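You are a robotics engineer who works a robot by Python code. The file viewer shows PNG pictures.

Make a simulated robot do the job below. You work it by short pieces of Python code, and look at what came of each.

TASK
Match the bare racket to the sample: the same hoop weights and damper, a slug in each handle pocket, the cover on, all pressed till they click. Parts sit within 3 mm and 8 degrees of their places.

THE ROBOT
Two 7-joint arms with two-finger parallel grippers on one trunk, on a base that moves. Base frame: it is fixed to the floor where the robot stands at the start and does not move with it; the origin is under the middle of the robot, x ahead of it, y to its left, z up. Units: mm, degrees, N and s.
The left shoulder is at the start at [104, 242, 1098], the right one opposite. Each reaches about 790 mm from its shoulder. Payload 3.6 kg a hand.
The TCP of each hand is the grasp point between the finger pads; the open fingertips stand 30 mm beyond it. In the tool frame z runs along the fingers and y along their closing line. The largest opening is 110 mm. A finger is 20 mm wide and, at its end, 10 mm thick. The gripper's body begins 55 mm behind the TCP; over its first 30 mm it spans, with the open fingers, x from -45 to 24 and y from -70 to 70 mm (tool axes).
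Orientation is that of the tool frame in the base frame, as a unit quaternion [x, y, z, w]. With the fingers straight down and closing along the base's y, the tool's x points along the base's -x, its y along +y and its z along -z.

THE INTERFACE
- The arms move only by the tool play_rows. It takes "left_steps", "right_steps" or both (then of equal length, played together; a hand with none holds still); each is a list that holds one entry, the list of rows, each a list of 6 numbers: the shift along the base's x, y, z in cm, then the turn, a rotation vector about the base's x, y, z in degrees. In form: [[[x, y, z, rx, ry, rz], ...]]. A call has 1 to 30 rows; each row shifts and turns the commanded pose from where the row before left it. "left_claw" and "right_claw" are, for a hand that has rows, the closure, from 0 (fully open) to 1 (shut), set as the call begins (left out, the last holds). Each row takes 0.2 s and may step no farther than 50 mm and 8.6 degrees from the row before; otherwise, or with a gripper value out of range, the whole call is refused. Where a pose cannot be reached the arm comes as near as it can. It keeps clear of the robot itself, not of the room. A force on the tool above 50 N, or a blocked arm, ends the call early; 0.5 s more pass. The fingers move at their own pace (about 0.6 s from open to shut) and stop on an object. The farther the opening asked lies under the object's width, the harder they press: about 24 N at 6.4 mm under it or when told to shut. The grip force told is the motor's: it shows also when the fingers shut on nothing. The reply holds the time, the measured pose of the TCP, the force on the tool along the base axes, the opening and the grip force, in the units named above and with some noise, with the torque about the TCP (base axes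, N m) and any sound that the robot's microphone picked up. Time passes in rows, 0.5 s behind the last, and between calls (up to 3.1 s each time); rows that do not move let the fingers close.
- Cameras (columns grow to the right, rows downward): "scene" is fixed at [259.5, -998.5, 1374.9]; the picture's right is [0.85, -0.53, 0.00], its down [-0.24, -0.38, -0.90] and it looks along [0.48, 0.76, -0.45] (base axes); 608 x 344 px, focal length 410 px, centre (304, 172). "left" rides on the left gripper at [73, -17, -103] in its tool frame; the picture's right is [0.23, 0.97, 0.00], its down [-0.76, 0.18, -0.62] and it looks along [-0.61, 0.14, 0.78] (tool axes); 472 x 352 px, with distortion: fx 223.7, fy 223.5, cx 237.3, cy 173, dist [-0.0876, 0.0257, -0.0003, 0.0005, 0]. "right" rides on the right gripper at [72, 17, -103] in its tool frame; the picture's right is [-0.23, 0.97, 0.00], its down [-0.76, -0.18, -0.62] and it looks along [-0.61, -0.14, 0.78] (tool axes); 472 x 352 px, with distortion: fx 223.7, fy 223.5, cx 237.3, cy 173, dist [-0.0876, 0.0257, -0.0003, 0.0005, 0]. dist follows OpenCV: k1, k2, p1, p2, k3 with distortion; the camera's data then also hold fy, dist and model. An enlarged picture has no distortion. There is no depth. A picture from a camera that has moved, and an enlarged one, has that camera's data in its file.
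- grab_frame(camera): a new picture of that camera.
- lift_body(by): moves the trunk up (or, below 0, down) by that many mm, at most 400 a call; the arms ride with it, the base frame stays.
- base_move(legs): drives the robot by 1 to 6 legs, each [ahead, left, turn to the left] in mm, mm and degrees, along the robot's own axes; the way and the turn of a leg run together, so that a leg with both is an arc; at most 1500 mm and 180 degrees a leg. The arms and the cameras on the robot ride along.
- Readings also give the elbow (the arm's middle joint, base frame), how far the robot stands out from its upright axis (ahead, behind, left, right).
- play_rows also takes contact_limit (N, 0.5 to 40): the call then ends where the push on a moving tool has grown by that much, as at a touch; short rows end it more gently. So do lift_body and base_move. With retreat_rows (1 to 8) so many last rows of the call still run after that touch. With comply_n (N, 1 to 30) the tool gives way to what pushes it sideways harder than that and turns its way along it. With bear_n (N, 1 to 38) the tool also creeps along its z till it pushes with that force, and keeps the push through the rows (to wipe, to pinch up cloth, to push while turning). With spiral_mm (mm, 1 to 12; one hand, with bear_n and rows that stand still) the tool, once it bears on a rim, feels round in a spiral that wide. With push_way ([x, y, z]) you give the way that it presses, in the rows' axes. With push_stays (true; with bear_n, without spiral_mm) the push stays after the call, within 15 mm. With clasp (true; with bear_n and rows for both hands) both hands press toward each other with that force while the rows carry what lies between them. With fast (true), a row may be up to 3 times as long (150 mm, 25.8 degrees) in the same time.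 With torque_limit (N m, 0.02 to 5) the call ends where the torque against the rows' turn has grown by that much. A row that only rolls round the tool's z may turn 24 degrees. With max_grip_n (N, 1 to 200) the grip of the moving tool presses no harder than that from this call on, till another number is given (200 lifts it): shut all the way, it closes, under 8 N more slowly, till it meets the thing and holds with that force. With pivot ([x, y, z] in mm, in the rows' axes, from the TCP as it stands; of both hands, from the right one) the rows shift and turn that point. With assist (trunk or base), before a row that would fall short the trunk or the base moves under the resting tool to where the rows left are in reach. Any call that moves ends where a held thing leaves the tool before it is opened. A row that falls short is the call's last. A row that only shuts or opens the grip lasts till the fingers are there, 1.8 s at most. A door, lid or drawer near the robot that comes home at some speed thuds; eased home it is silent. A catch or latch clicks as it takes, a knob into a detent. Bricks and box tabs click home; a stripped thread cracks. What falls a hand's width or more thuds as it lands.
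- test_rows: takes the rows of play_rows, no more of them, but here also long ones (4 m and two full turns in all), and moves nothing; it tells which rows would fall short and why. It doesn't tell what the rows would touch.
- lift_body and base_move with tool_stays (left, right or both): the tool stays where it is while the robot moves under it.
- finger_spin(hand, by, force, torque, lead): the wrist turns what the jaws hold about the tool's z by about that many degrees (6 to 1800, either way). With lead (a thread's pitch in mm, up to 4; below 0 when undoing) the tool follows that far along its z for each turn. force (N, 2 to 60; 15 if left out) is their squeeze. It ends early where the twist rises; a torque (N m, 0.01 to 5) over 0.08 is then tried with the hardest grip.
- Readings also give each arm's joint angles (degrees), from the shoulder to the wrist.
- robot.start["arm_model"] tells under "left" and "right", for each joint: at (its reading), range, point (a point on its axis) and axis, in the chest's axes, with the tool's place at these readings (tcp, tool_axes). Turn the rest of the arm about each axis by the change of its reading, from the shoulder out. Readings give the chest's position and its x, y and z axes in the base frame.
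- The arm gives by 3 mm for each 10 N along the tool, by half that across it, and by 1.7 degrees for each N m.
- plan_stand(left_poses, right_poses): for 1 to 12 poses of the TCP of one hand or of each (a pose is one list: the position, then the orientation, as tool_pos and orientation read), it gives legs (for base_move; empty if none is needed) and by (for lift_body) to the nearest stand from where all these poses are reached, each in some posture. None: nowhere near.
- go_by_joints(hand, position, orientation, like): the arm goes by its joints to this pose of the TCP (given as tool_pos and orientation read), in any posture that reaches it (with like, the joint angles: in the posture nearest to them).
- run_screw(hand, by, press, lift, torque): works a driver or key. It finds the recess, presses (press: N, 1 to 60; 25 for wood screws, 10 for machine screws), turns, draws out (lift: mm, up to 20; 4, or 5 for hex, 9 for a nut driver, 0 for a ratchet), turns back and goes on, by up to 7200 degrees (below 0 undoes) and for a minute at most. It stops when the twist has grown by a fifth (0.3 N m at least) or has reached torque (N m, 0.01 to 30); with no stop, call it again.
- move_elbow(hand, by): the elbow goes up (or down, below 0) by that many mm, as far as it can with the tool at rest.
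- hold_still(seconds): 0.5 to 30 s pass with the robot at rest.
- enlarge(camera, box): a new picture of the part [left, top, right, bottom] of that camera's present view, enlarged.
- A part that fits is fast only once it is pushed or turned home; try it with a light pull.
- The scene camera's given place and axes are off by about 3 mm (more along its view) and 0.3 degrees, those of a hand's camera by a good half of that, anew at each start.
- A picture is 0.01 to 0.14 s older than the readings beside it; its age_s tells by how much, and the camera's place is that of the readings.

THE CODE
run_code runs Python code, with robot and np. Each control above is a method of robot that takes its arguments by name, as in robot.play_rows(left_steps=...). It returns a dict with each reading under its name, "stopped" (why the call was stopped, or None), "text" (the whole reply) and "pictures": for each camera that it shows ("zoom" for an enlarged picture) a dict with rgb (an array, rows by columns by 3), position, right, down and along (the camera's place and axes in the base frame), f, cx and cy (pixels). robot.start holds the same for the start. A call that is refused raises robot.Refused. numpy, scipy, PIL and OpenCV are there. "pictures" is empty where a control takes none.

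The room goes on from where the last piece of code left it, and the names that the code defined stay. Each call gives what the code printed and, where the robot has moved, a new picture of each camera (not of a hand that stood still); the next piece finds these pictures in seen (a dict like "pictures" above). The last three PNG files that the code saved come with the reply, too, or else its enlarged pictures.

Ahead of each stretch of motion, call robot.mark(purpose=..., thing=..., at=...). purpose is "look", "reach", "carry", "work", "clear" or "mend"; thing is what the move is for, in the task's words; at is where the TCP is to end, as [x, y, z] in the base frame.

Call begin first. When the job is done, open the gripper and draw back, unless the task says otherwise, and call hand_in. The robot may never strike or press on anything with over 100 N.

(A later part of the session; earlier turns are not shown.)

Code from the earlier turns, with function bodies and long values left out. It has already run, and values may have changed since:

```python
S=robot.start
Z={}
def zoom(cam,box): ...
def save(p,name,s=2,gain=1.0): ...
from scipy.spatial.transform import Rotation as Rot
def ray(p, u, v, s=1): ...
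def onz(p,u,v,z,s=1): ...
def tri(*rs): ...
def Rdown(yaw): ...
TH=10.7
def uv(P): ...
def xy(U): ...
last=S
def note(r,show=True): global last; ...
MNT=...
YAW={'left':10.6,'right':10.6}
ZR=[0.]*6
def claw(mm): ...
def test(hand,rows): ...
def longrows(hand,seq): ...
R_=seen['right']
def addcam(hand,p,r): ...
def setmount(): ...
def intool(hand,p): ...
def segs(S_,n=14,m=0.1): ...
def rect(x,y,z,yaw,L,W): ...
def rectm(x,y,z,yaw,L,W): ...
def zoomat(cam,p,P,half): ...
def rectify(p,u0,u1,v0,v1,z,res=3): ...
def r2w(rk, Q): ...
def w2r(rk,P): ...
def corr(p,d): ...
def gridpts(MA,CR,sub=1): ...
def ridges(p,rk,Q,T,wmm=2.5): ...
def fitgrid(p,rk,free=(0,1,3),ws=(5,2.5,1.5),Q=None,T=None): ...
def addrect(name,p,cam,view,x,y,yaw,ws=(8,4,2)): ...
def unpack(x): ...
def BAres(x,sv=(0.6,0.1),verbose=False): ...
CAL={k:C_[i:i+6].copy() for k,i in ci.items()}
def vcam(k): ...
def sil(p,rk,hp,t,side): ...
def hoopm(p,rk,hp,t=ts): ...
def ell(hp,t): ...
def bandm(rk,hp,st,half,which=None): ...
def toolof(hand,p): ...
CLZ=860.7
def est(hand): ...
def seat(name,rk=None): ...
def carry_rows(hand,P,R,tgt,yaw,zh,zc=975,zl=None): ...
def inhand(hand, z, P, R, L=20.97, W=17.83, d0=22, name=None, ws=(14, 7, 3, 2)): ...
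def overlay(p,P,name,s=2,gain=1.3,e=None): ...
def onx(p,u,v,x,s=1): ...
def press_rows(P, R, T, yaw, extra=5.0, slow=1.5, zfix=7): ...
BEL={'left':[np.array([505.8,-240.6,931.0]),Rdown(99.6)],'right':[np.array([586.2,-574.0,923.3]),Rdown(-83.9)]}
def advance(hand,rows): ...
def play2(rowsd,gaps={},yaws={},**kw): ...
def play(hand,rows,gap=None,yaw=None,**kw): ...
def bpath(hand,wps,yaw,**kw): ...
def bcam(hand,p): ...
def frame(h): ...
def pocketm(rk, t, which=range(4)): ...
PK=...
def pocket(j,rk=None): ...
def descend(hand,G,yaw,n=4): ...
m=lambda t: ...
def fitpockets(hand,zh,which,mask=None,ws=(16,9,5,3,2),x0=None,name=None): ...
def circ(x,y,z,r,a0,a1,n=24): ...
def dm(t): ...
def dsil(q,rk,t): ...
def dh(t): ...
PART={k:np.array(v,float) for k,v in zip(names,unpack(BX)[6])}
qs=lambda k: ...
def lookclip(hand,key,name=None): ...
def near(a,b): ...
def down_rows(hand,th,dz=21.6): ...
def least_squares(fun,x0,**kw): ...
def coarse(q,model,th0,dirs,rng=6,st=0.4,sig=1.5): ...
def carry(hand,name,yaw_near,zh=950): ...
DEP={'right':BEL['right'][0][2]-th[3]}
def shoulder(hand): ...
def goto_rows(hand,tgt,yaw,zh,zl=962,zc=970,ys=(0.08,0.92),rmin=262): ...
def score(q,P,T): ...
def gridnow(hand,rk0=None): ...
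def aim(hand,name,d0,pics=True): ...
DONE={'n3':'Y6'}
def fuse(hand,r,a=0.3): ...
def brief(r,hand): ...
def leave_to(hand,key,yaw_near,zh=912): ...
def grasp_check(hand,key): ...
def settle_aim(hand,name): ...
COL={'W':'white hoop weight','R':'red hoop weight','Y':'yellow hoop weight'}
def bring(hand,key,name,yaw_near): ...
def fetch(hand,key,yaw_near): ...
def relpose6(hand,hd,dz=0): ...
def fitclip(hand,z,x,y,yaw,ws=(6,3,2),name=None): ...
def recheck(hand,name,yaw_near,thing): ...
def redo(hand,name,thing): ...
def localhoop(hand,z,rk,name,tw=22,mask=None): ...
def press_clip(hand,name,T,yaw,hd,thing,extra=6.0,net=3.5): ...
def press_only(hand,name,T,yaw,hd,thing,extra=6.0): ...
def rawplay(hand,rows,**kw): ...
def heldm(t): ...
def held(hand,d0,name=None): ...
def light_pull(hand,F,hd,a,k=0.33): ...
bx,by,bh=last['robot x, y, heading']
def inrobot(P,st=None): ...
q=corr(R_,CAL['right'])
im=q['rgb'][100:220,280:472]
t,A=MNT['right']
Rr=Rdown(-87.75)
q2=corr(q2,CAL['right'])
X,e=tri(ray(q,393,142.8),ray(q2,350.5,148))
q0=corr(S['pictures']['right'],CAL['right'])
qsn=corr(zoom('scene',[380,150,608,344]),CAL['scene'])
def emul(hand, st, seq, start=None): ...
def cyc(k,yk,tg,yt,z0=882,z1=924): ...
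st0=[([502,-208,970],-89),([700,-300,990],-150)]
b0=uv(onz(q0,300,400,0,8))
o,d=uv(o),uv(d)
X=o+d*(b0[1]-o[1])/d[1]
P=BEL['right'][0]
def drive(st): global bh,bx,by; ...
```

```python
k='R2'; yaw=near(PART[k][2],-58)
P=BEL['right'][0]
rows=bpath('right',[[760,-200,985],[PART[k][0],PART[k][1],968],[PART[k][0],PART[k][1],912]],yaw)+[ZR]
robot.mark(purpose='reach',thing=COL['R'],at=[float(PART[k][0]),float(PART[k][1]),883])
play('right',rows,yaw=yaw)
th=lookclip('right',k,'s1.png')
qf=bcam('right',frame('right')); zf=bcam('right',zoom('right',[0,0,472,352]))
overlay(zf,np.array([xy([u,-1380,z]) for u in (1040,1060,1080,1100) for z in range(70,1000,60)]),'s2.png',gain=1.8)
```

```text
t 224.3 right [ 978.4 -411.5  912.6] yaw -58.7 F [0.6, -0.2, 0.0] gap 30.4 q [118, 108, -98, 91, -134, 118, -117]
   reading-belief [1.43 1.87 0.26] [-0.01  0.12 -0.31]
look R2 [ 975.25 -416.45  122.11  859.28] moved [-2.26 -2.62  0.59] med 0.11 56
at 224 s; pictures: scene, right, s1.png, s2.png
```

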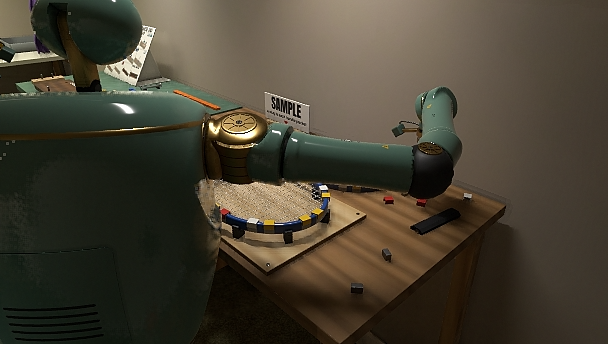

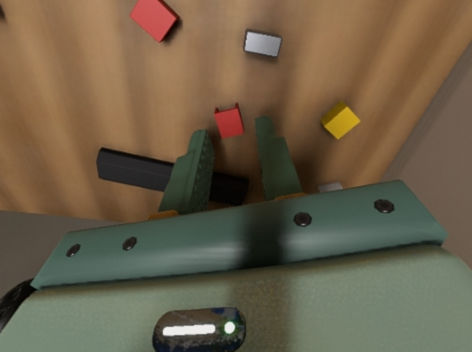

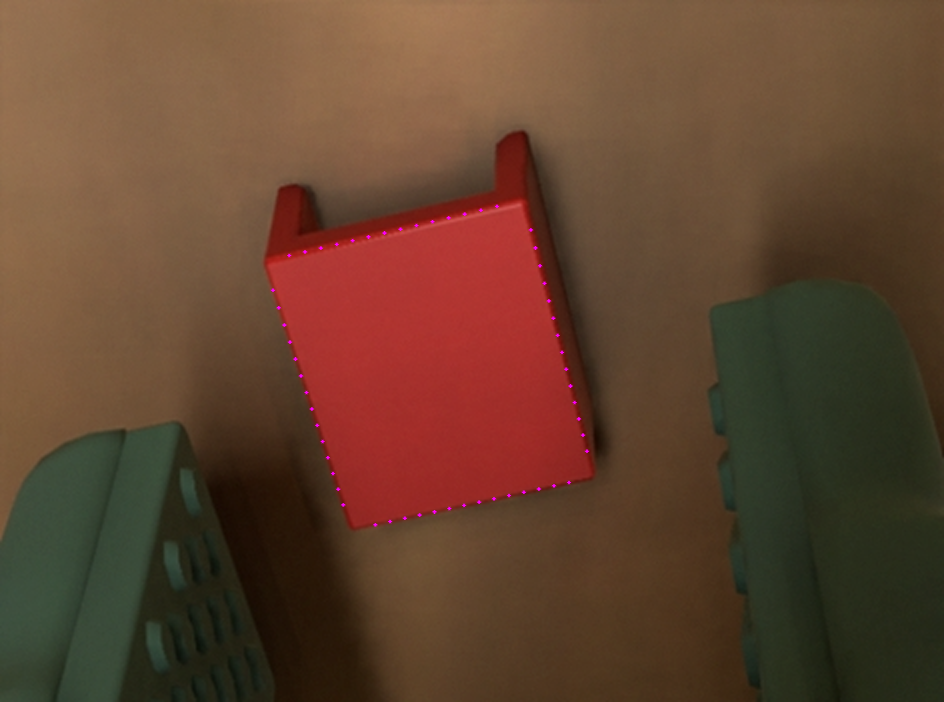

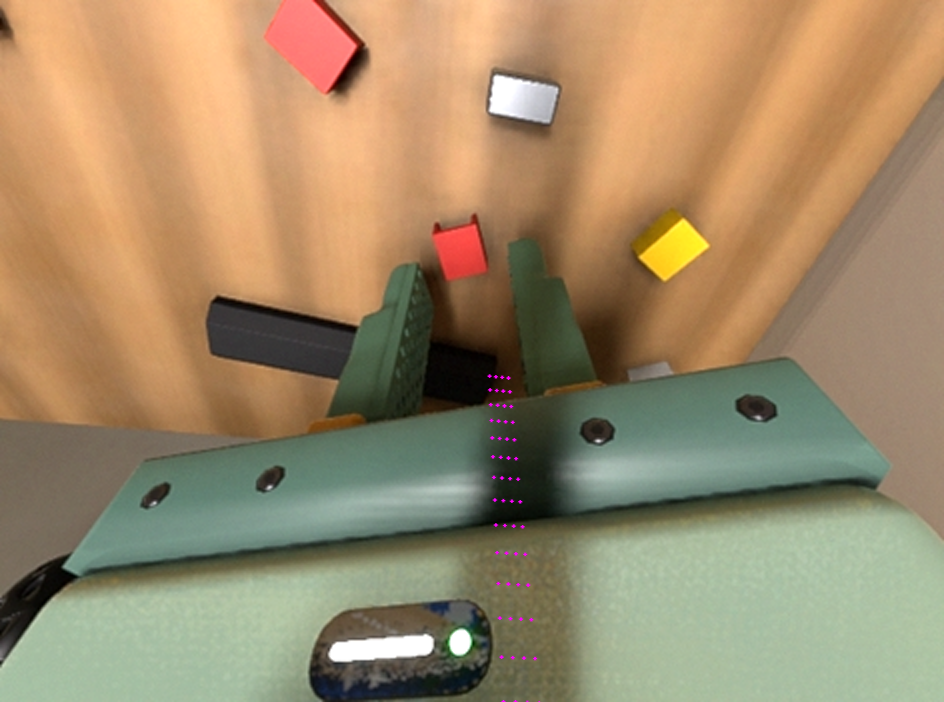

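```python
print(last['right_elbow'])
rows,yaw,G=down_rows('right',th,dz=22); play('right',rows,yaw=yaw)
T,yaw,hd=bring('right','R2','f2',-68)
```

```text
[752.6, -588.5, 1076.0]
t 225.5 right [ 977.4 -415.2  882. ] yaw -57.7 F [-0.3, 0.8, -0.3] gap 30.4 q [118, 109, -103, 92, -131, 111, -114]
   reading-belief [ 1.45  1.41 -0.81] [-0.05  0.2   0.2 ]
look R2 [ 975.9  -415.78  121.84  859.43] moved [-1.61 -1.95  0.32] med 0.16 56
   grasp offset [-0.21 -0.24 22.32]
t 229.4 right [ 749.  -156.4  950.2] yaw -68.4 F [0.0, -0.8, -1.0] gap 17.3 q [116, 74, -95, 124, -122, 115, -39]
aim f2 held [-0.07 -0.13 21.68] 0.51 | grid [-0.91 -1.26  0.67  0.17] 186 0.08 | local [-0.38 -0.1   0.42] 0.29 83 | move [ -0.28  -1.15 -19.89] 0.2
at 229 s; pictures: scene, right, s1.png, s2.png
```

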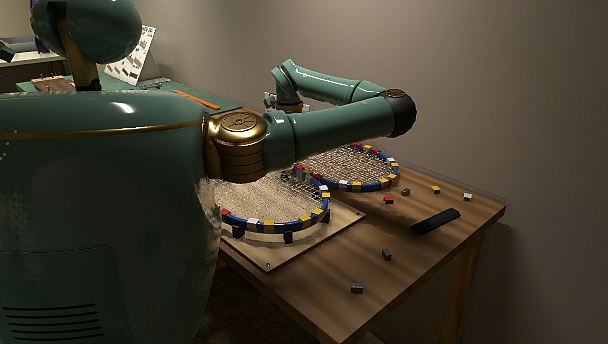

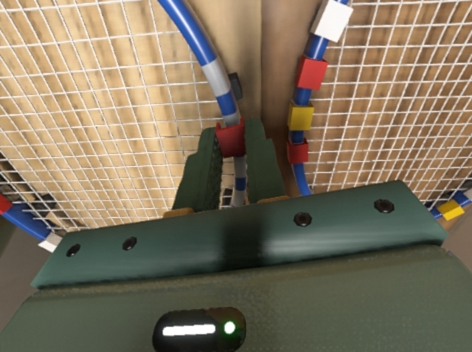

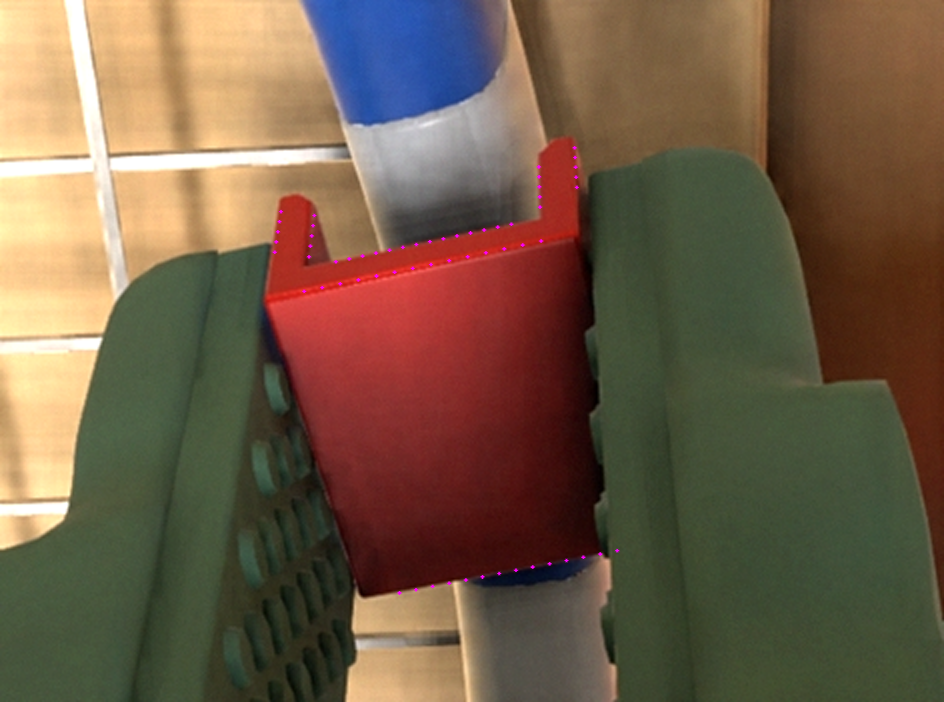

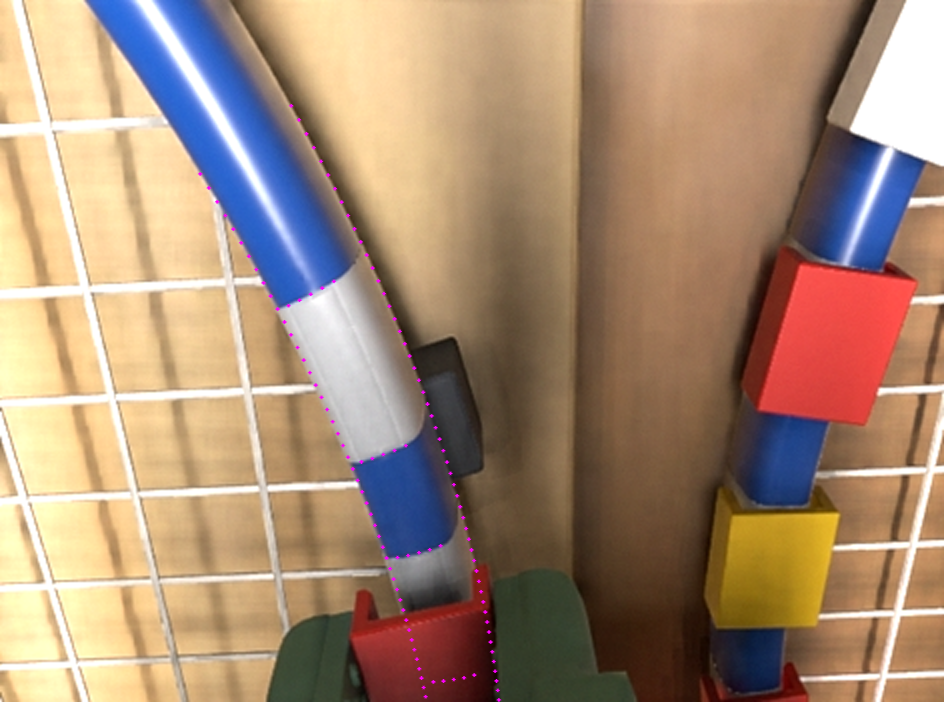

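```python
def put(hand,name,key,T,yaw,hd):
    r,a=press_only(hand,name,T,yaw,hd,COL[key[0]],extra=5.5)
    if not light_pull(hand,r[hand+'_contact_force'][2],hd,a,k=0.37): raise RuntimeError('freed')
    DONE[name]=key
put('right','f2','R2',T,yaw,hd)
k='Y1'; rows,yaw=leave_to('right',k,-111)
robot.mark(purpose='reach',thing=COL['Y'],at=[float(PART[k][0]),float(PART[k][1]),883])
play('right',rows,gap=30,yaw=yaw)
th=lookclip('right',k,'s1.png')
zf=bcam('right',zoom('right',[200,0,400,150])); print(uv(zf['position']))
overlay(zf,np.array([xy([u,v,70]) for u in (1040,1060,1080,1100) for v in range(-1300,-400,50)]),'s2.png',gain=2.5)
save(zoom('scene',[380,90,540,230]),'s3.png',gain=1.8)
```

```text
t 231.7 right [ 748.6 -158.3  929.4] yaw -68.0 F [0.0, -4.1, 12.3] gap 17.3 q [112, 75, -96, 125, -123, 112, -37]
   >> heard: snap
   tilt [0.38 0.07] 0.064   seated [ 0.03 -1.21  1.85]
   z 929.5 mean [-0.44, -0.14, -1.34] T [-0.05, -0.07, 0.0] []
   tilt [0.35 0.04] 0.067  rose 0.00 pull -1.3
t 236.5 right [1058.2 -387.5  913.8] yaw -110.9 F [-0.1, -0.3, 1.2] gap 30.1 q [106, 92, -90, 64, -128, 113, -73]
   reading-belief [ 0.37 -1.6   1.63] [-0.2   0.24  0.01]
look Y1 [1056.48 -385.28   68.96  859.32] moved [-1.71  0.91 -0.1 ] med 0.30 54
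[1021.58 -525.34 1013.87]
at 237 s; pictures: scene, right, s1.png, s2.png, s3.png
```

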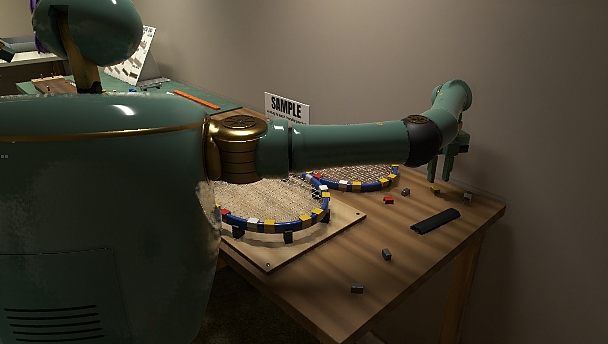

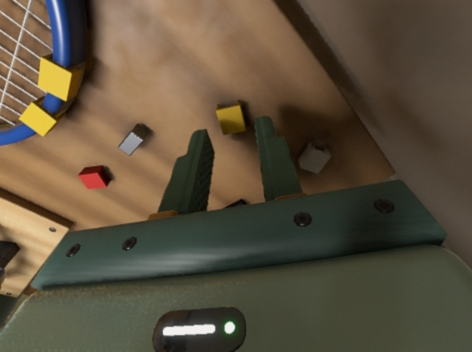

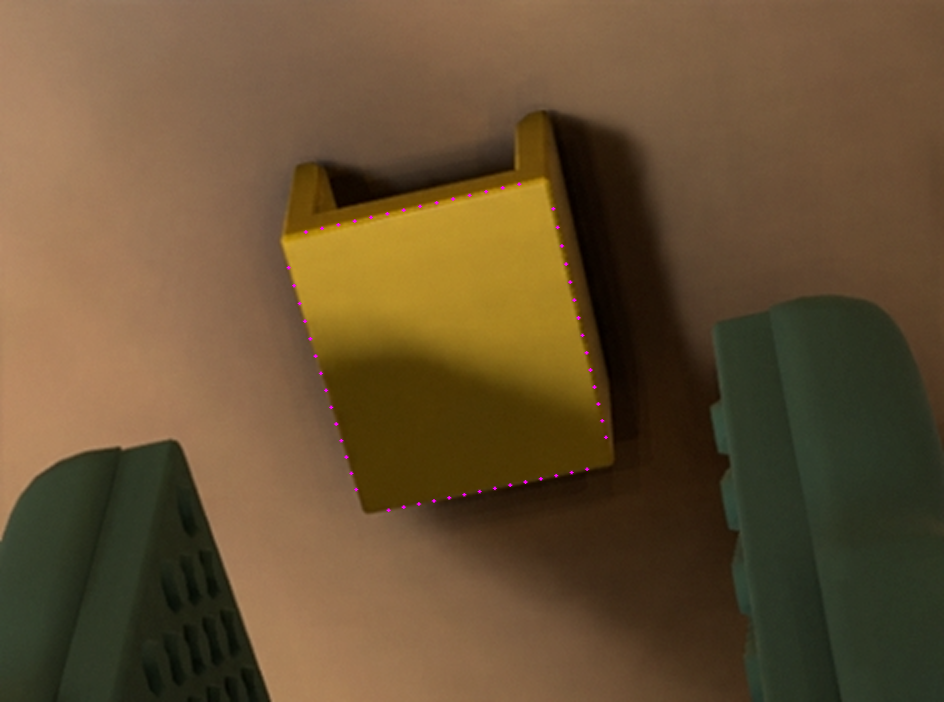

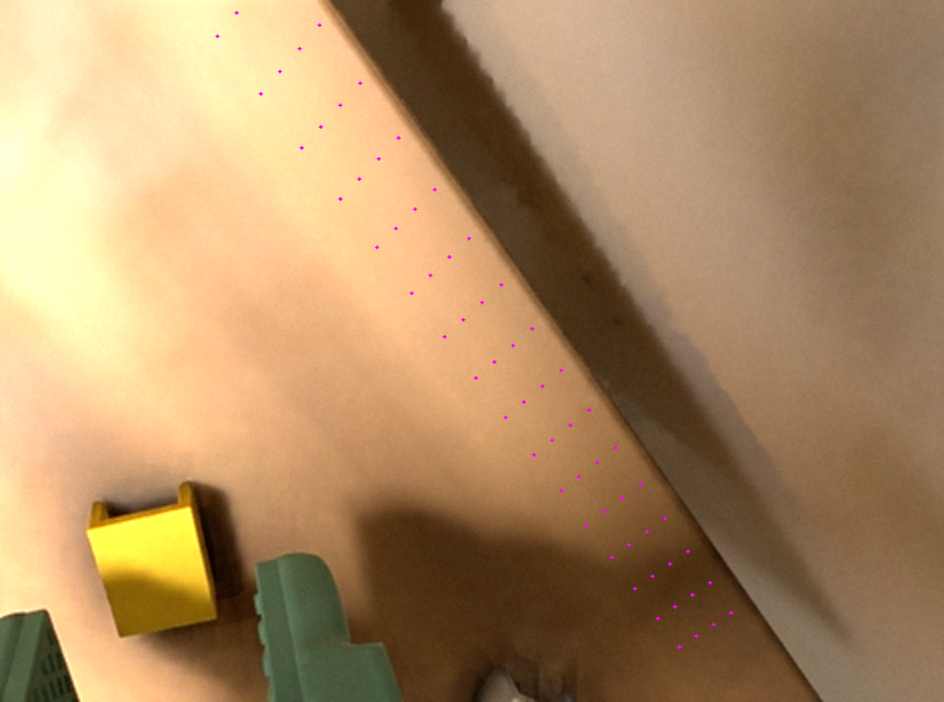

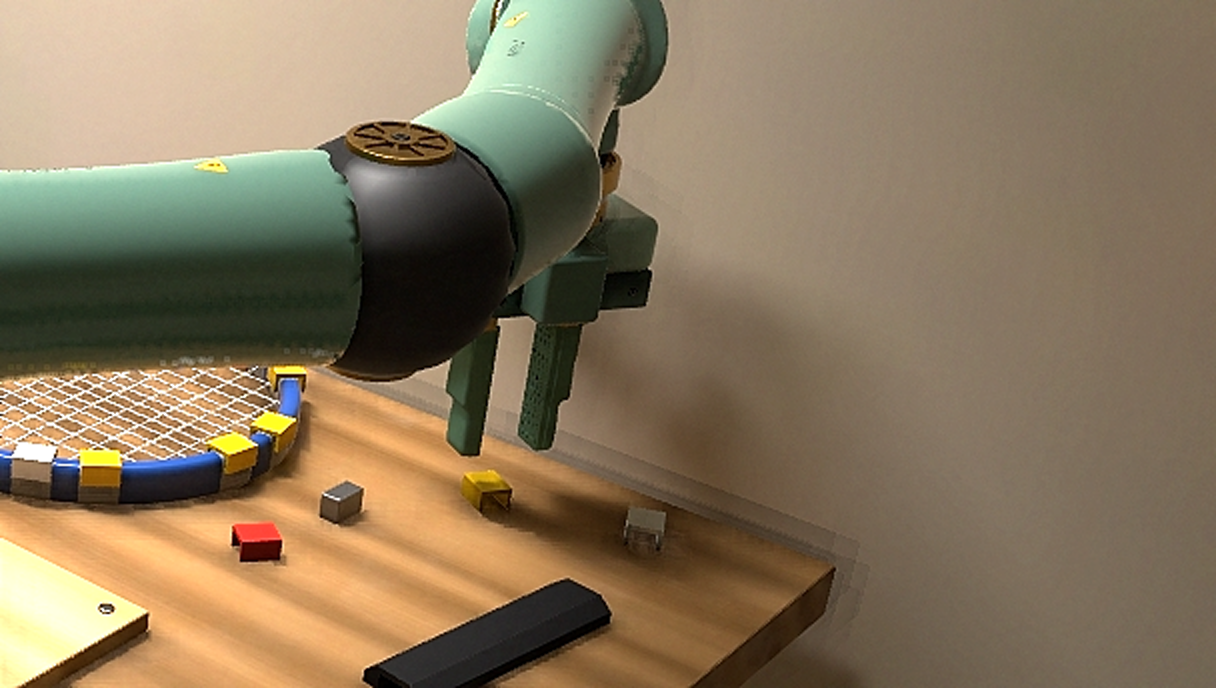

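```python
X,e=tri(ray(zf,852,642,2),ray(qsn,875,272,2)); print('wall',uv(X),e)
rows,yaw,G=down_rows('right',th,dz=22.3); play('right',rows,yaw=yaw)
T,yaw,hd=bring('right','Y1','f3',-77)
```

```text
wall [1061.96 -750.96  781.07] [2.33 2.33]
t 237.7 right [1054.4 -385.9  883.9] yaw -110.9 F [0.9, 0.3, 0.7] gap 30.1 q [103, 92, -93, 65, -121, 104, -68]
look Y1 [1057.55 -386.45   68.74  862.45] moved [-0.64 -0.26 -0.32] med 0.08 55
   grasp offset [-1.4   1.17 20.07]
t 241.5 right [ 761.4 -189.3  949.3] yaw -77.5 F [0.0, 0.4, 0.5] gap 17.5 q [108, 82, -85, 128, -125, 120, -36]
aim f3 held [-1.34 -0.17 20.94] 0.24 | grid [-1.04 -1.44  1.32  0.27] 190 0.09 | local [-0.09  0.01  0.36] 0.21 38 | move [ -1.05  -0.01 -19.92] 0.3
at 242 s; pictures: scene, right, s1.png, s2.png
```

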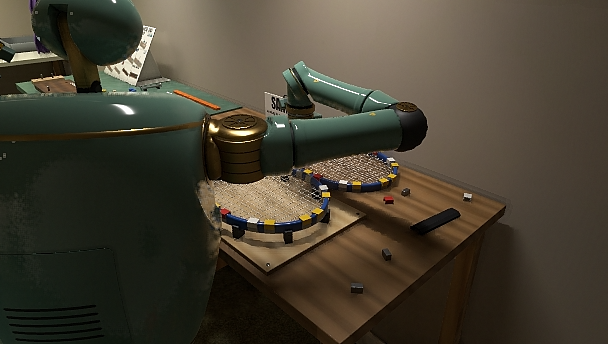

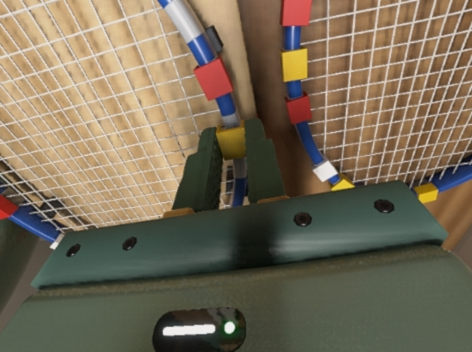

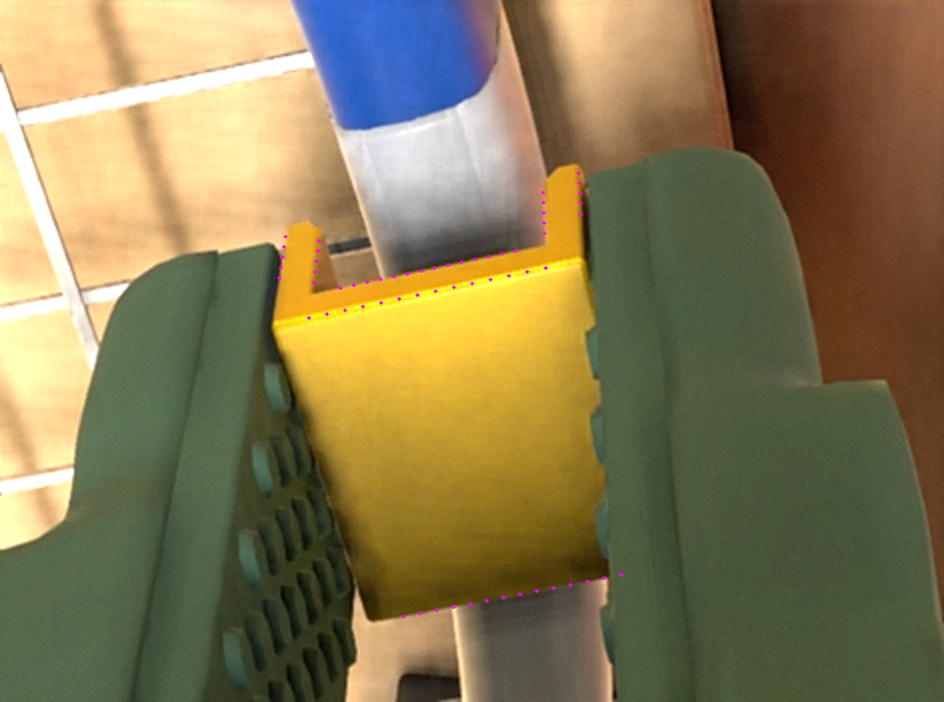

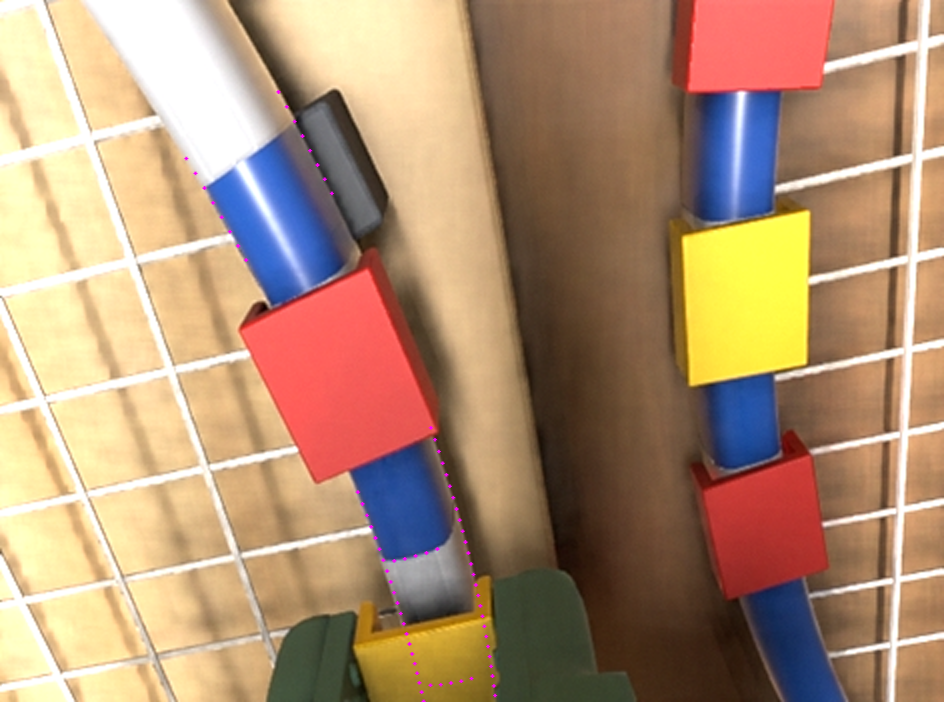

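```python
put('right','f3','Y1',T,yaw,hd)
fetch('right','R1',-206)
T,yaw,hd=bring('right','R1','f4',-266)
```

```text
t 243.7 right [ 759.6 -189.9  929.6] yaw -77.1 F [1.3, -2.3, 11.9] gap 17.5 q [105, 82, -86, 129, -125, 115, -34]
   >> heard: snap
   tilt [-0.19  0.24] 0.052   seated [-0.2  -0.58  2.63]
   z 929.2 mean [0.11, -1.38, 1.16] T [-0.02, 0.05, 0.02] []
   z 930.5 mean [-0.21, 0.33, -1.19] T [-0.02, 0.03, -0.04] []
   tilt [-0.13  0.14] 0.055  rose 0.05 pull -1.2
t 250.6 right [ 916.1 -362.4  912.5] yaw -205.9 F [-0.3, -0.3, -0.4] gap 30.4 q [118, 109, -97, 108, -133, 120, 46]
look R1 [ 913.39 -361.04  153.32  859.76] moved [-1.58  1.02 -0.56] med 0.12 56
t 251.9 right [ 913.9 -360.5  882. ] yaw -206.6 F [-1.0, -0.1, -0.7] gap 30.4 q [117, 109, -104, 109, -130, 111, 52]
look R1 [ 913.73 -362.37  153.53  861.45] moved [-1.24 -0.31 -0.35] med 0.21 56
   grasp offset [-0.3   1.43 20.73]
t 255.3 right [ 769.4 -225.6  951.7] yaw -266.8 F [-0.3, 0.6, -0.2] gap 17.2 q [123, 89, -101, 131, -124, 119, 149]
   reading-belief [1.81 0.47 0.66] [-0.17  0.29 -0.25]
aim f4 held [ 0.63 -0.07 21.11] 0.41 | grid [-1.41 -0.52  0.68  0.32] 194 0.06 | local [0.   0.29 0.71] 0.19 62 | move [ -2.25   0.69 -20.66] 0.4
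t 256.1 right [ 765.5 -226.1  943. ] yaw -266.3 F [0.2, 0.5, -0.1] gap 17.2 q [122, 89, -102, 131, -124, 118, 150]
aim f4 held [ 0.64 -0.07 21.11] 0.22 | grid [-1.77 -0.57  0.25  0.2 ] 186 0.07 | local [0.03 0.28 0.66] 0.20 62 | move [ -0.21  -0.16 -13.56] -0.1
at 256 s; pictures: scene, right, s1.png, s2.png
```

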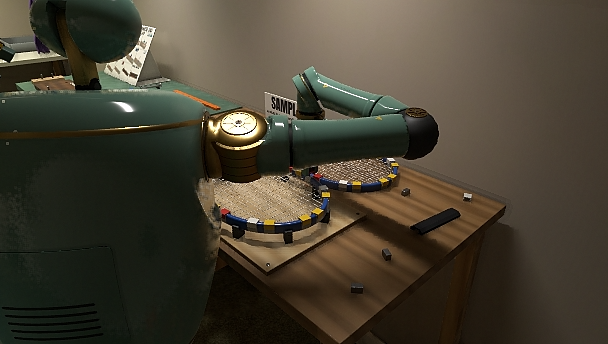

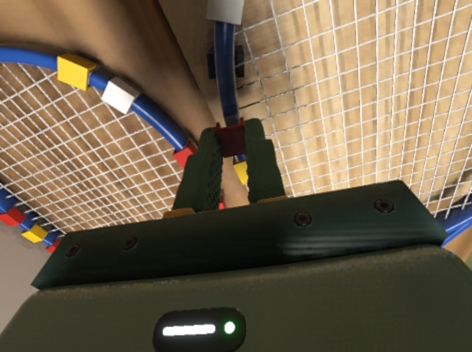

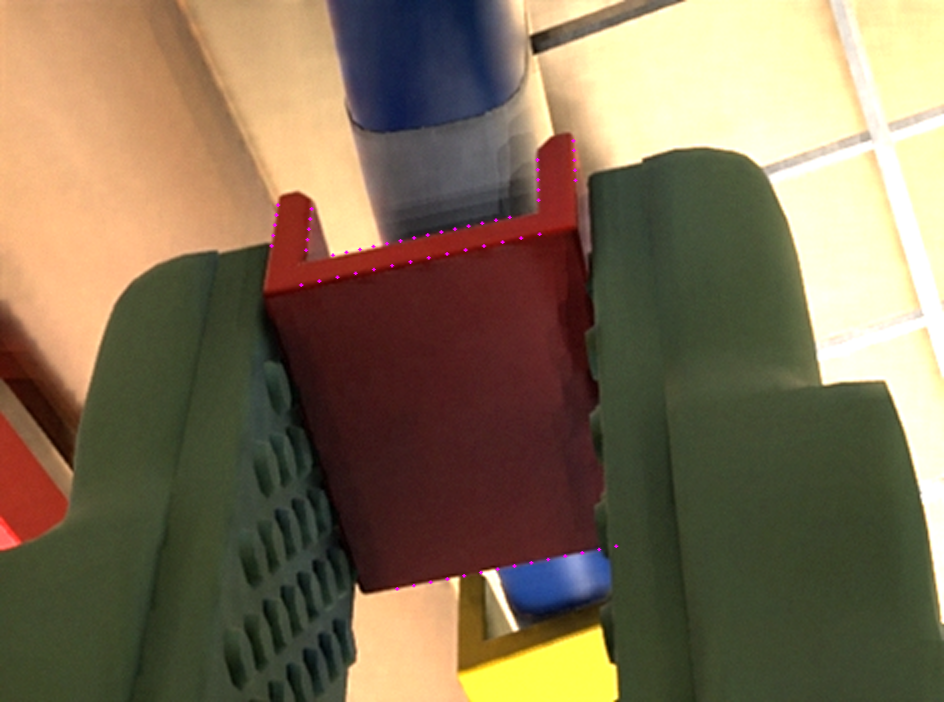

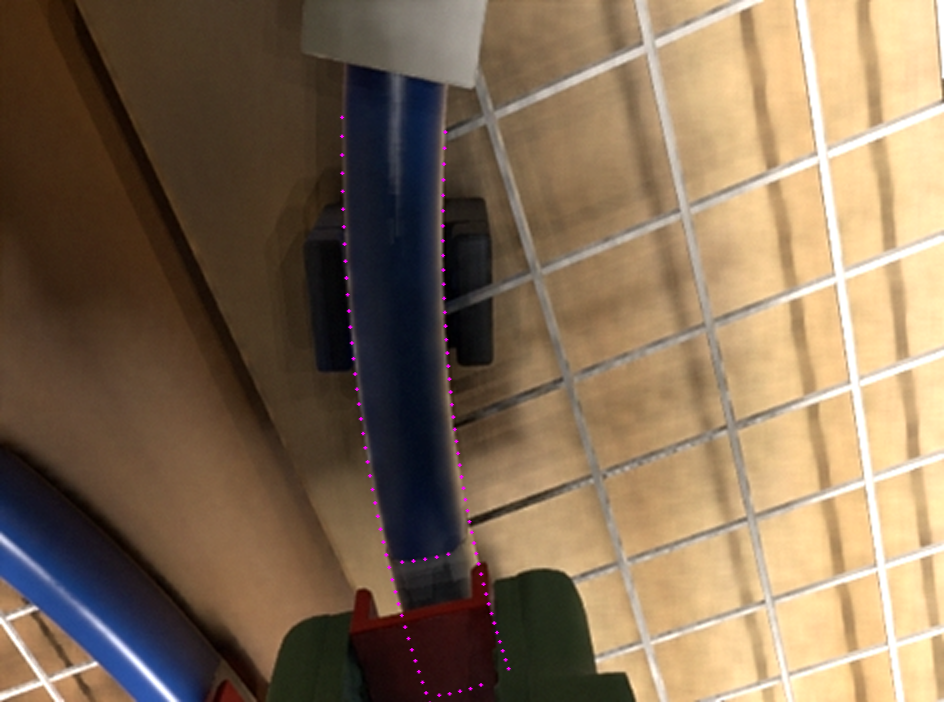

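```python
put('right','f4','R1',T,yaw,hd)
MNT0={h:MNT[h] for h in MNT}; TILT={'left':0.,'right':0.}; TIP=np.array([0,0,30.])
def Ry(a): return Rot.from_euler('y',a,degrees=True)
def settilt(hand,a):
    TILT[hand]=a; t,A=MNT0[hand]; MNT[hand]=(TIP+Ry(a).apply(t-TIP),A@Ry(a).as_matrix().T)
def cur(hand,r=None):
    r=r or last; P=np.array(r[hand+'_tool_pos'],float); R=Rot.from_quat(r[hand+'_orientation']); Rv=R*Ry(-TILT[hand])
    return P+R.apply(TIP)-Rv.apply(TIP),Rv
def conv(hand,rows,a1,span=(0.2,0.8)):
    P,R=BEL[hand]; a0=TILT[hand]; out=[]; n=len(rows)
    def act(P,R,a): Ra=R*Ry(a); return P+R.apply(TIP)-Ra.apply(TIP),Ra
    Pa,Ra=act(P,R,a0)
    for i,w in enumerate(rows):
        P=P+np.array(w[:3])*10; R=Rot.from_rotvec(w[3:],degrees=True)*R
        f=np.clip(((i+1)/n-span[0])/(span[1]-span[0]),0,1); Pb,Rb=act(P,R,a0+(a1-a0)*f)
        out.append([float(v) for v in np.r_[(Pb-Pa)/10,(Rb*Ra.inv()).as_rotvec(degrees=True)]]); Pa,Ra=Pb,Rb
    return out
def play(hand,rows,gap=None,yaw=None,tilt=None,span=(0.2,0.8),**kw):
    a1=TILT[hand] if tilt is None else tilt
    real=conv(hand,rows,a1,span) if (a1 or TILT[hand]) else rows
    t=test(hand,real)
    if not t.startswith('every'): print('NOT PLAYED:',t); raise RuntimeError(t)
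    a={hand+'_steps':[real]}
    if gap is not None: a[hand+'_claw']=claw(gap)
    r=robot.play_rows(**a,**kw); note(r,False); settilt(hand,a1)
    if yaw is not None: YAW[hand]=yaw
    advance(hand,rows); brief(r,hand); fuse(hand,r,1 if r['stopped'] else 0.3); return r
k='W1'; rows,yaw=leave_to('right',k,-325,zh=912)
print(len(rows),yaw,test('right',conv('right',rows,-15)))
robot.mark(purpose='reach',thing=COL['W'],at=[float(PART[k][0])-6,float(PART[k][1])-4,884])
play('right',rows,gap=30,yaw=yaw,tilt=-15,span=(0.25,0.7))
th=lookclip('right',k,'s1.png')
save(zoom('scene',[400,80,560,230]),'s3.png',gain=1.8)
```

```text
t 258.3 right [ 764.  -227.6  929.3] yaw -266.4 F [3.0, 0.3, 15.6] gap 17.2 q [120, 90, -102, 132, -125, 114, 152]
   >> heard: snap
   reading-belief [-1.28 -1.34 -1.61] [ 0.21 -0.2   0.11]
   tilt [-0.37  0.38] 0.055   seated [-0.35  0.09  2.84]
   z 929.7 mean [-0.38, -1.13, 1.43] T [0.0, -0.04, -0.02] []
   z 931.0 mean [0.17, 0.06, -1.42] T [-0.02, -0.05, -0.04] []
   tilt [-0.29  0.09] 0.058  rose -0.05 pull -1.4
17 -325.1309825633358 every row is in reach
t 263.8 right [1096.36 -460.03  912.38] yaw -324.9 F [0.5, -0.4, 0.6] gap 30.4 q [131, 103, -106, 62, -127, 99, 136]
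   reading-belief [-0.2  -2.42  0.82] [-0.16  0.27  0.28]
look W1 [1095.12 -456.31   34.96  860.45] moved [-1.35  1.42  0.09] med 0.20 50
at 264 s; pictures: scene, right, s1.png, s3.png
```

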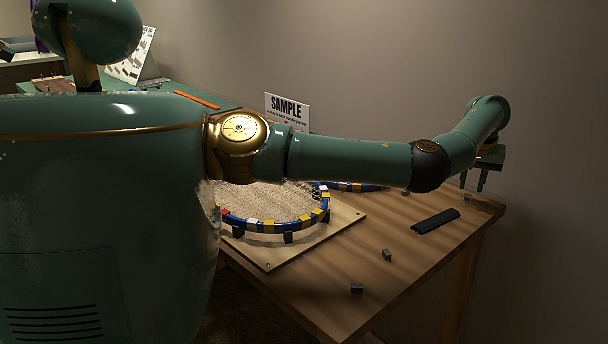

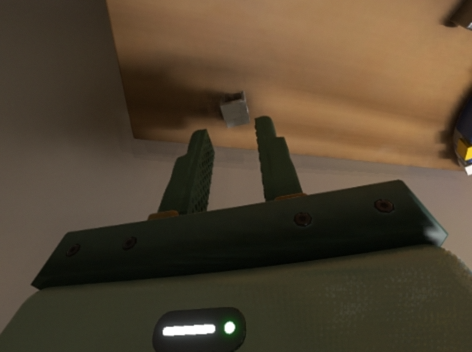

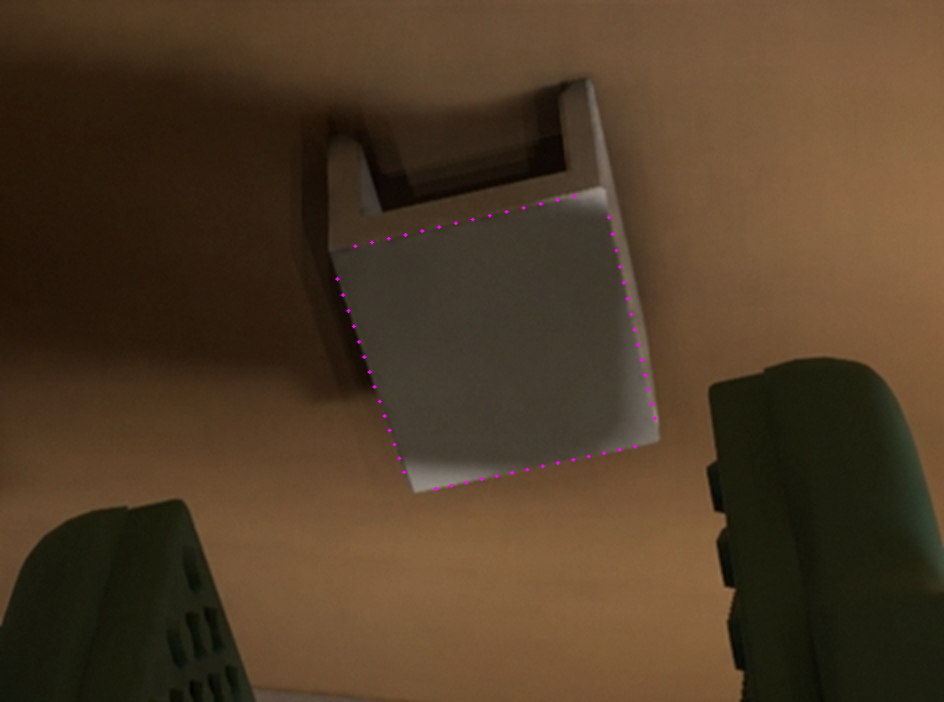

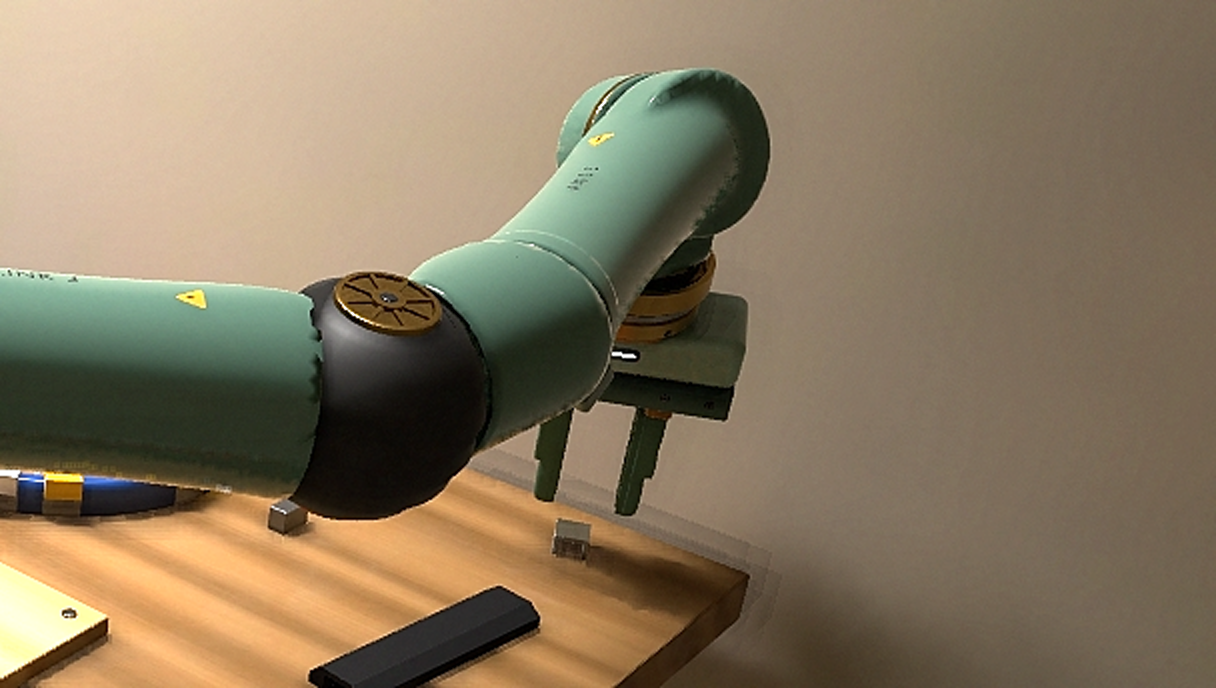

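```python
rows,yaw,G=down_rows('right',th,dz=23.4); play('right',rows,yaw=yaw)
def grasp_check(hand,key):
    th=lookclip(hand,key,'s3.png'); d=BEL[hand][0]-th[[0,1,3]]; print('   grasp offset',d)
    if np.abs(d[:2]).max()>2.8 or not 19.5<d[2]<25: raise RuntimeError('grasp off')
    DEP[hand]=0.5*(d[2]+BEL[hand][0][2]-CLZ)
T,yaw,hd=bring('right','W1','f1',-239)
```

```text
t 265.0 right [1095.46 -455.44  883.19] yaw -324.9 F [0.1, 0.3, -0.6] gap 30.4 q [136, 104, -115, 63, -124, 93, 138]
look W1 [1095.81 -457.55   34.86  860.63] moved [-0.65  0.18 -0.01] med 0.24 51
   grasp offset [-0.41  1.58 23.05]
t 269.6 right [ 733.43 -122.93  950.73] yaw -239.3 F [-0.5, -0.9, 0.8] gap 17.3 q [127, 78, -109, 125, -107, 91, 139]
   reading-belief [-1.81 -0.28  0.63] [ 0.08 -0.07 -0.  ]
aim f1 held [-0.16 -0.35 23.01] 0.51 | grid [-1.38 -0.31  0.61 -0.02] 200 0.11 | local [ 0.2  -0.11  0.5 ] 0.32 35 | move [ -1.02  -0.41 -18.81] -0.0
at 270 s; pictures: scene, right, s3.png, s1.png, s2.png
```

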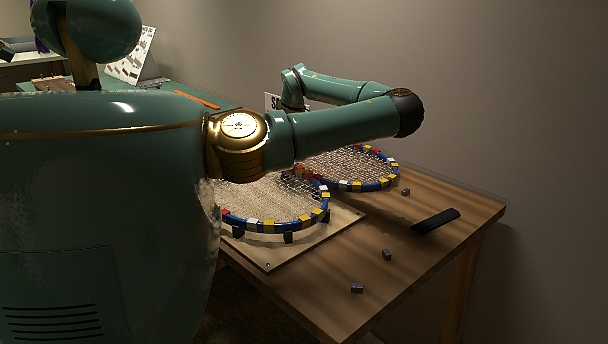

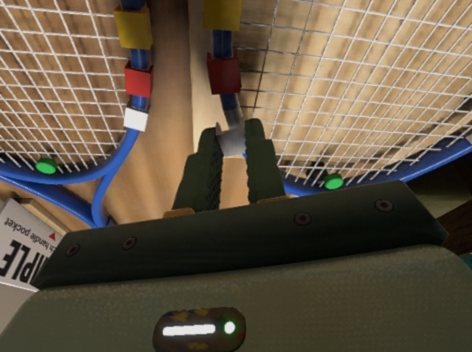

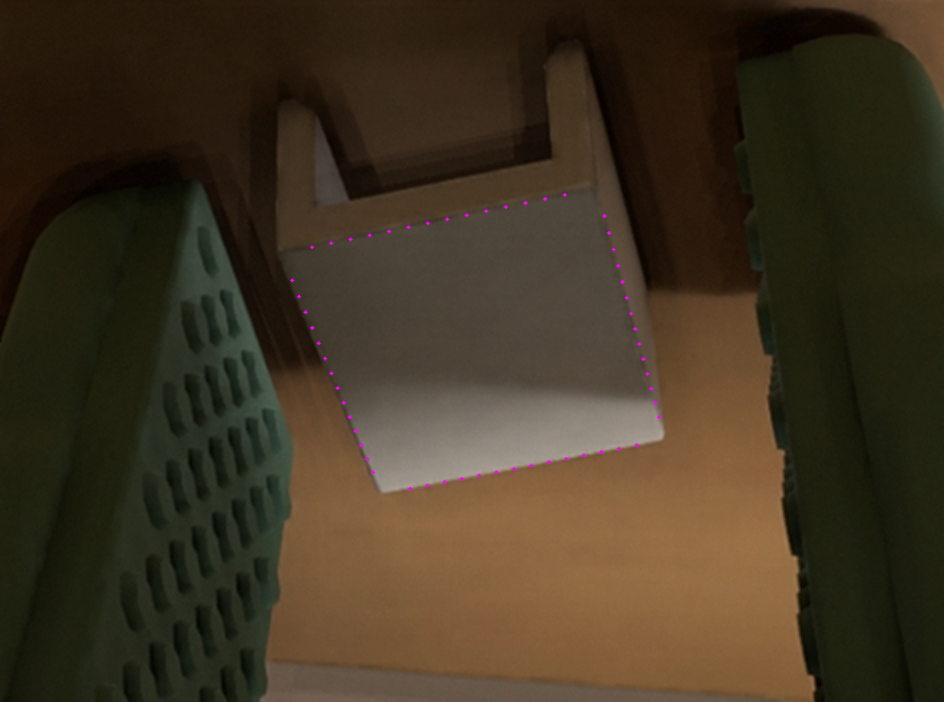

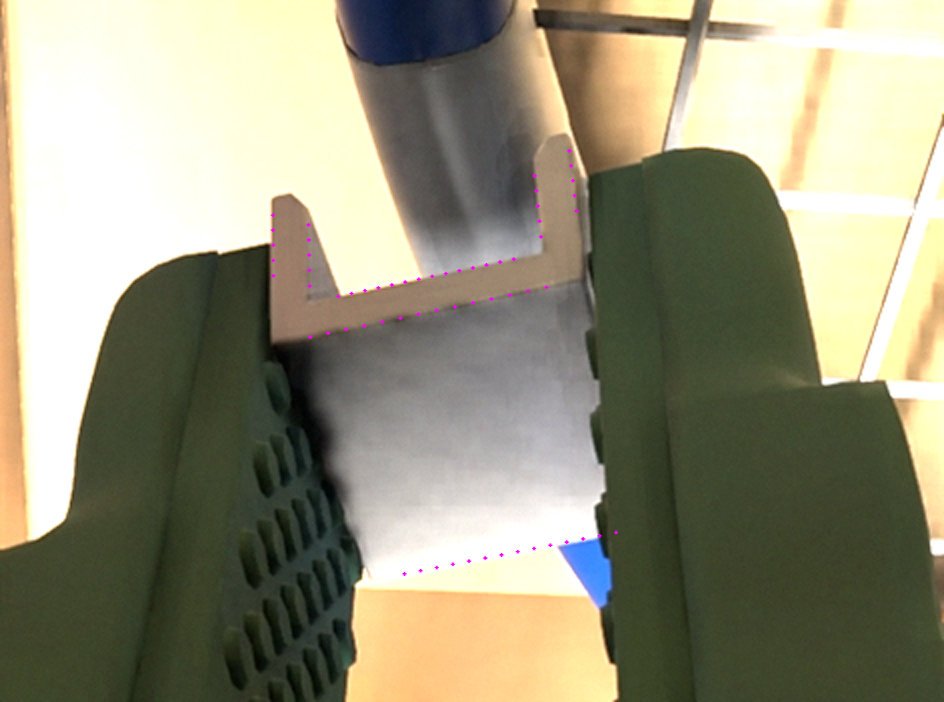

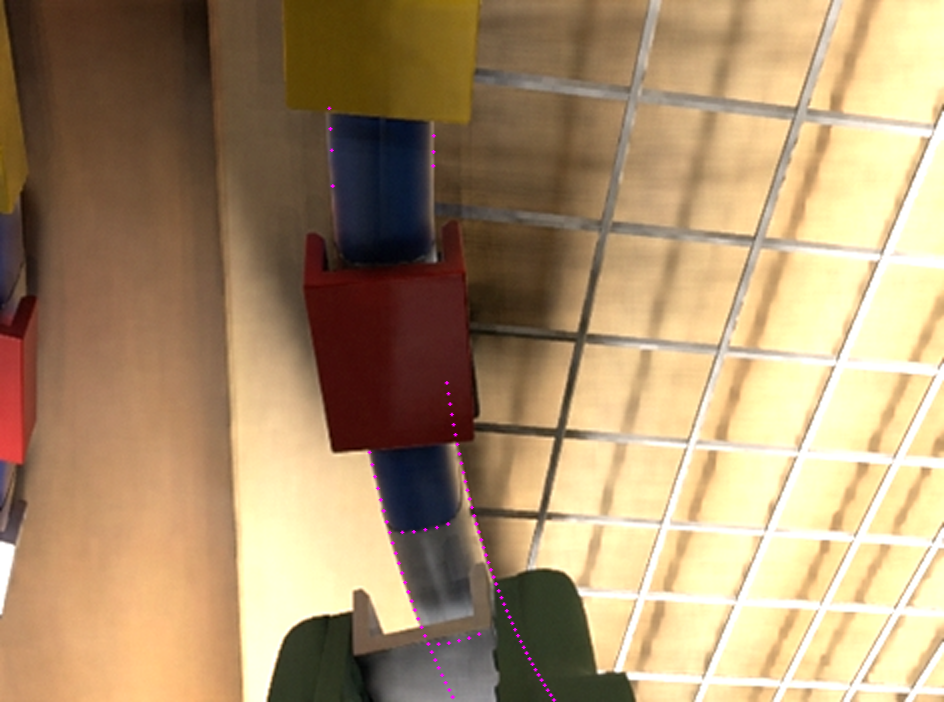

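```python
import inspect
r=put('right','f1','W1',T,yaw,hd)
print(BEL['right'][0], DONE)
```

```text
t 271.9 right [ 733.45 -122.92  929.57] yaw -239.4 F [0.1, 2.2, 10.7] gap 17.3 q [124, 78, -110, 126, -108, 87, 141]
   >> heard: snap
   tilt [-0.62  0.25] 0.080   seated [0.06 1.31 1.87]
   z 930.1 mean [0.72, 1.39, 1.86] T [0.03, 0.01, -0.05] []
   z 931.6 mean [-0.13, 0.02, -1.37] T [-0.04, 0.01, 0.0] []
   tilt [-0.3   0.08] 0.096  rose 0.19 pull -1.4
[ 733.5  -124.18  931.64] {'n3': 'Y6', 'n1': 'W4', 'n6': 'Y5', 'f5': 'W3', 'f6': 'Y4', 'f7': 'Y3', 'n7': 'Y2', 'n5': 'W2', 'n4': 'R4', 'n2': 'R3', 'f2': 'R2', 'f3': 'Y1', 'f4': 'R1', 'f1': 'W1'}
at 273 s; pictures: scene, right
```

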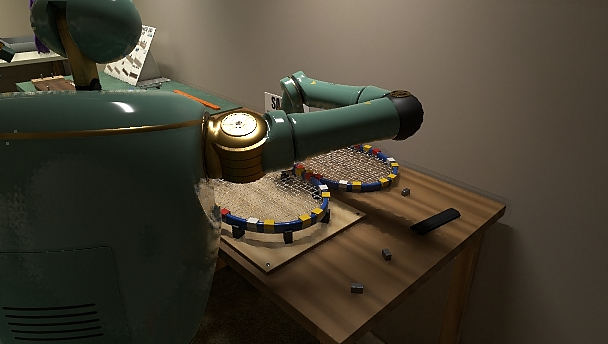

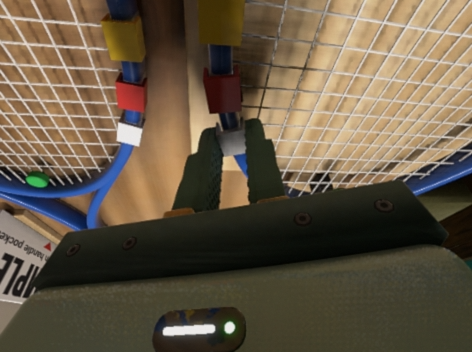

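```python
print(PK, [pocket(j) for j in range(4)])
stC=(185,-270,30)
seq=[([980,-356,970],-171),([760,-70,975],-125),(list(pocket(0)[0][:2])+[948] if isinstance(pocket(0),tuple) else list(pocket(0)[:2])+[948],-79)]
print(seq)
```

```text
[ -0.62 381.8   32.56   3.95  22.92  13.06] [(array([565.95, 123.56, 897.43]), np.float64(101.17821724532833)), (array([559.64, 155.5 , 897.43]), np.float64(101.17821724532833)), (array([553.32, 187.44, 897.43]), np.float64(101.17821724532833)), (array([547.01, 219.39, 897.43]), np.float64(101.17821724532833))]
[([980, -356, 970], -171), ([760, -70, 975], -125), ([np.float64(565.9482414880908), np.float64(123.55636771164765), 948], -79)]
at 273 s; pictures: none, as the robot has not moved
```

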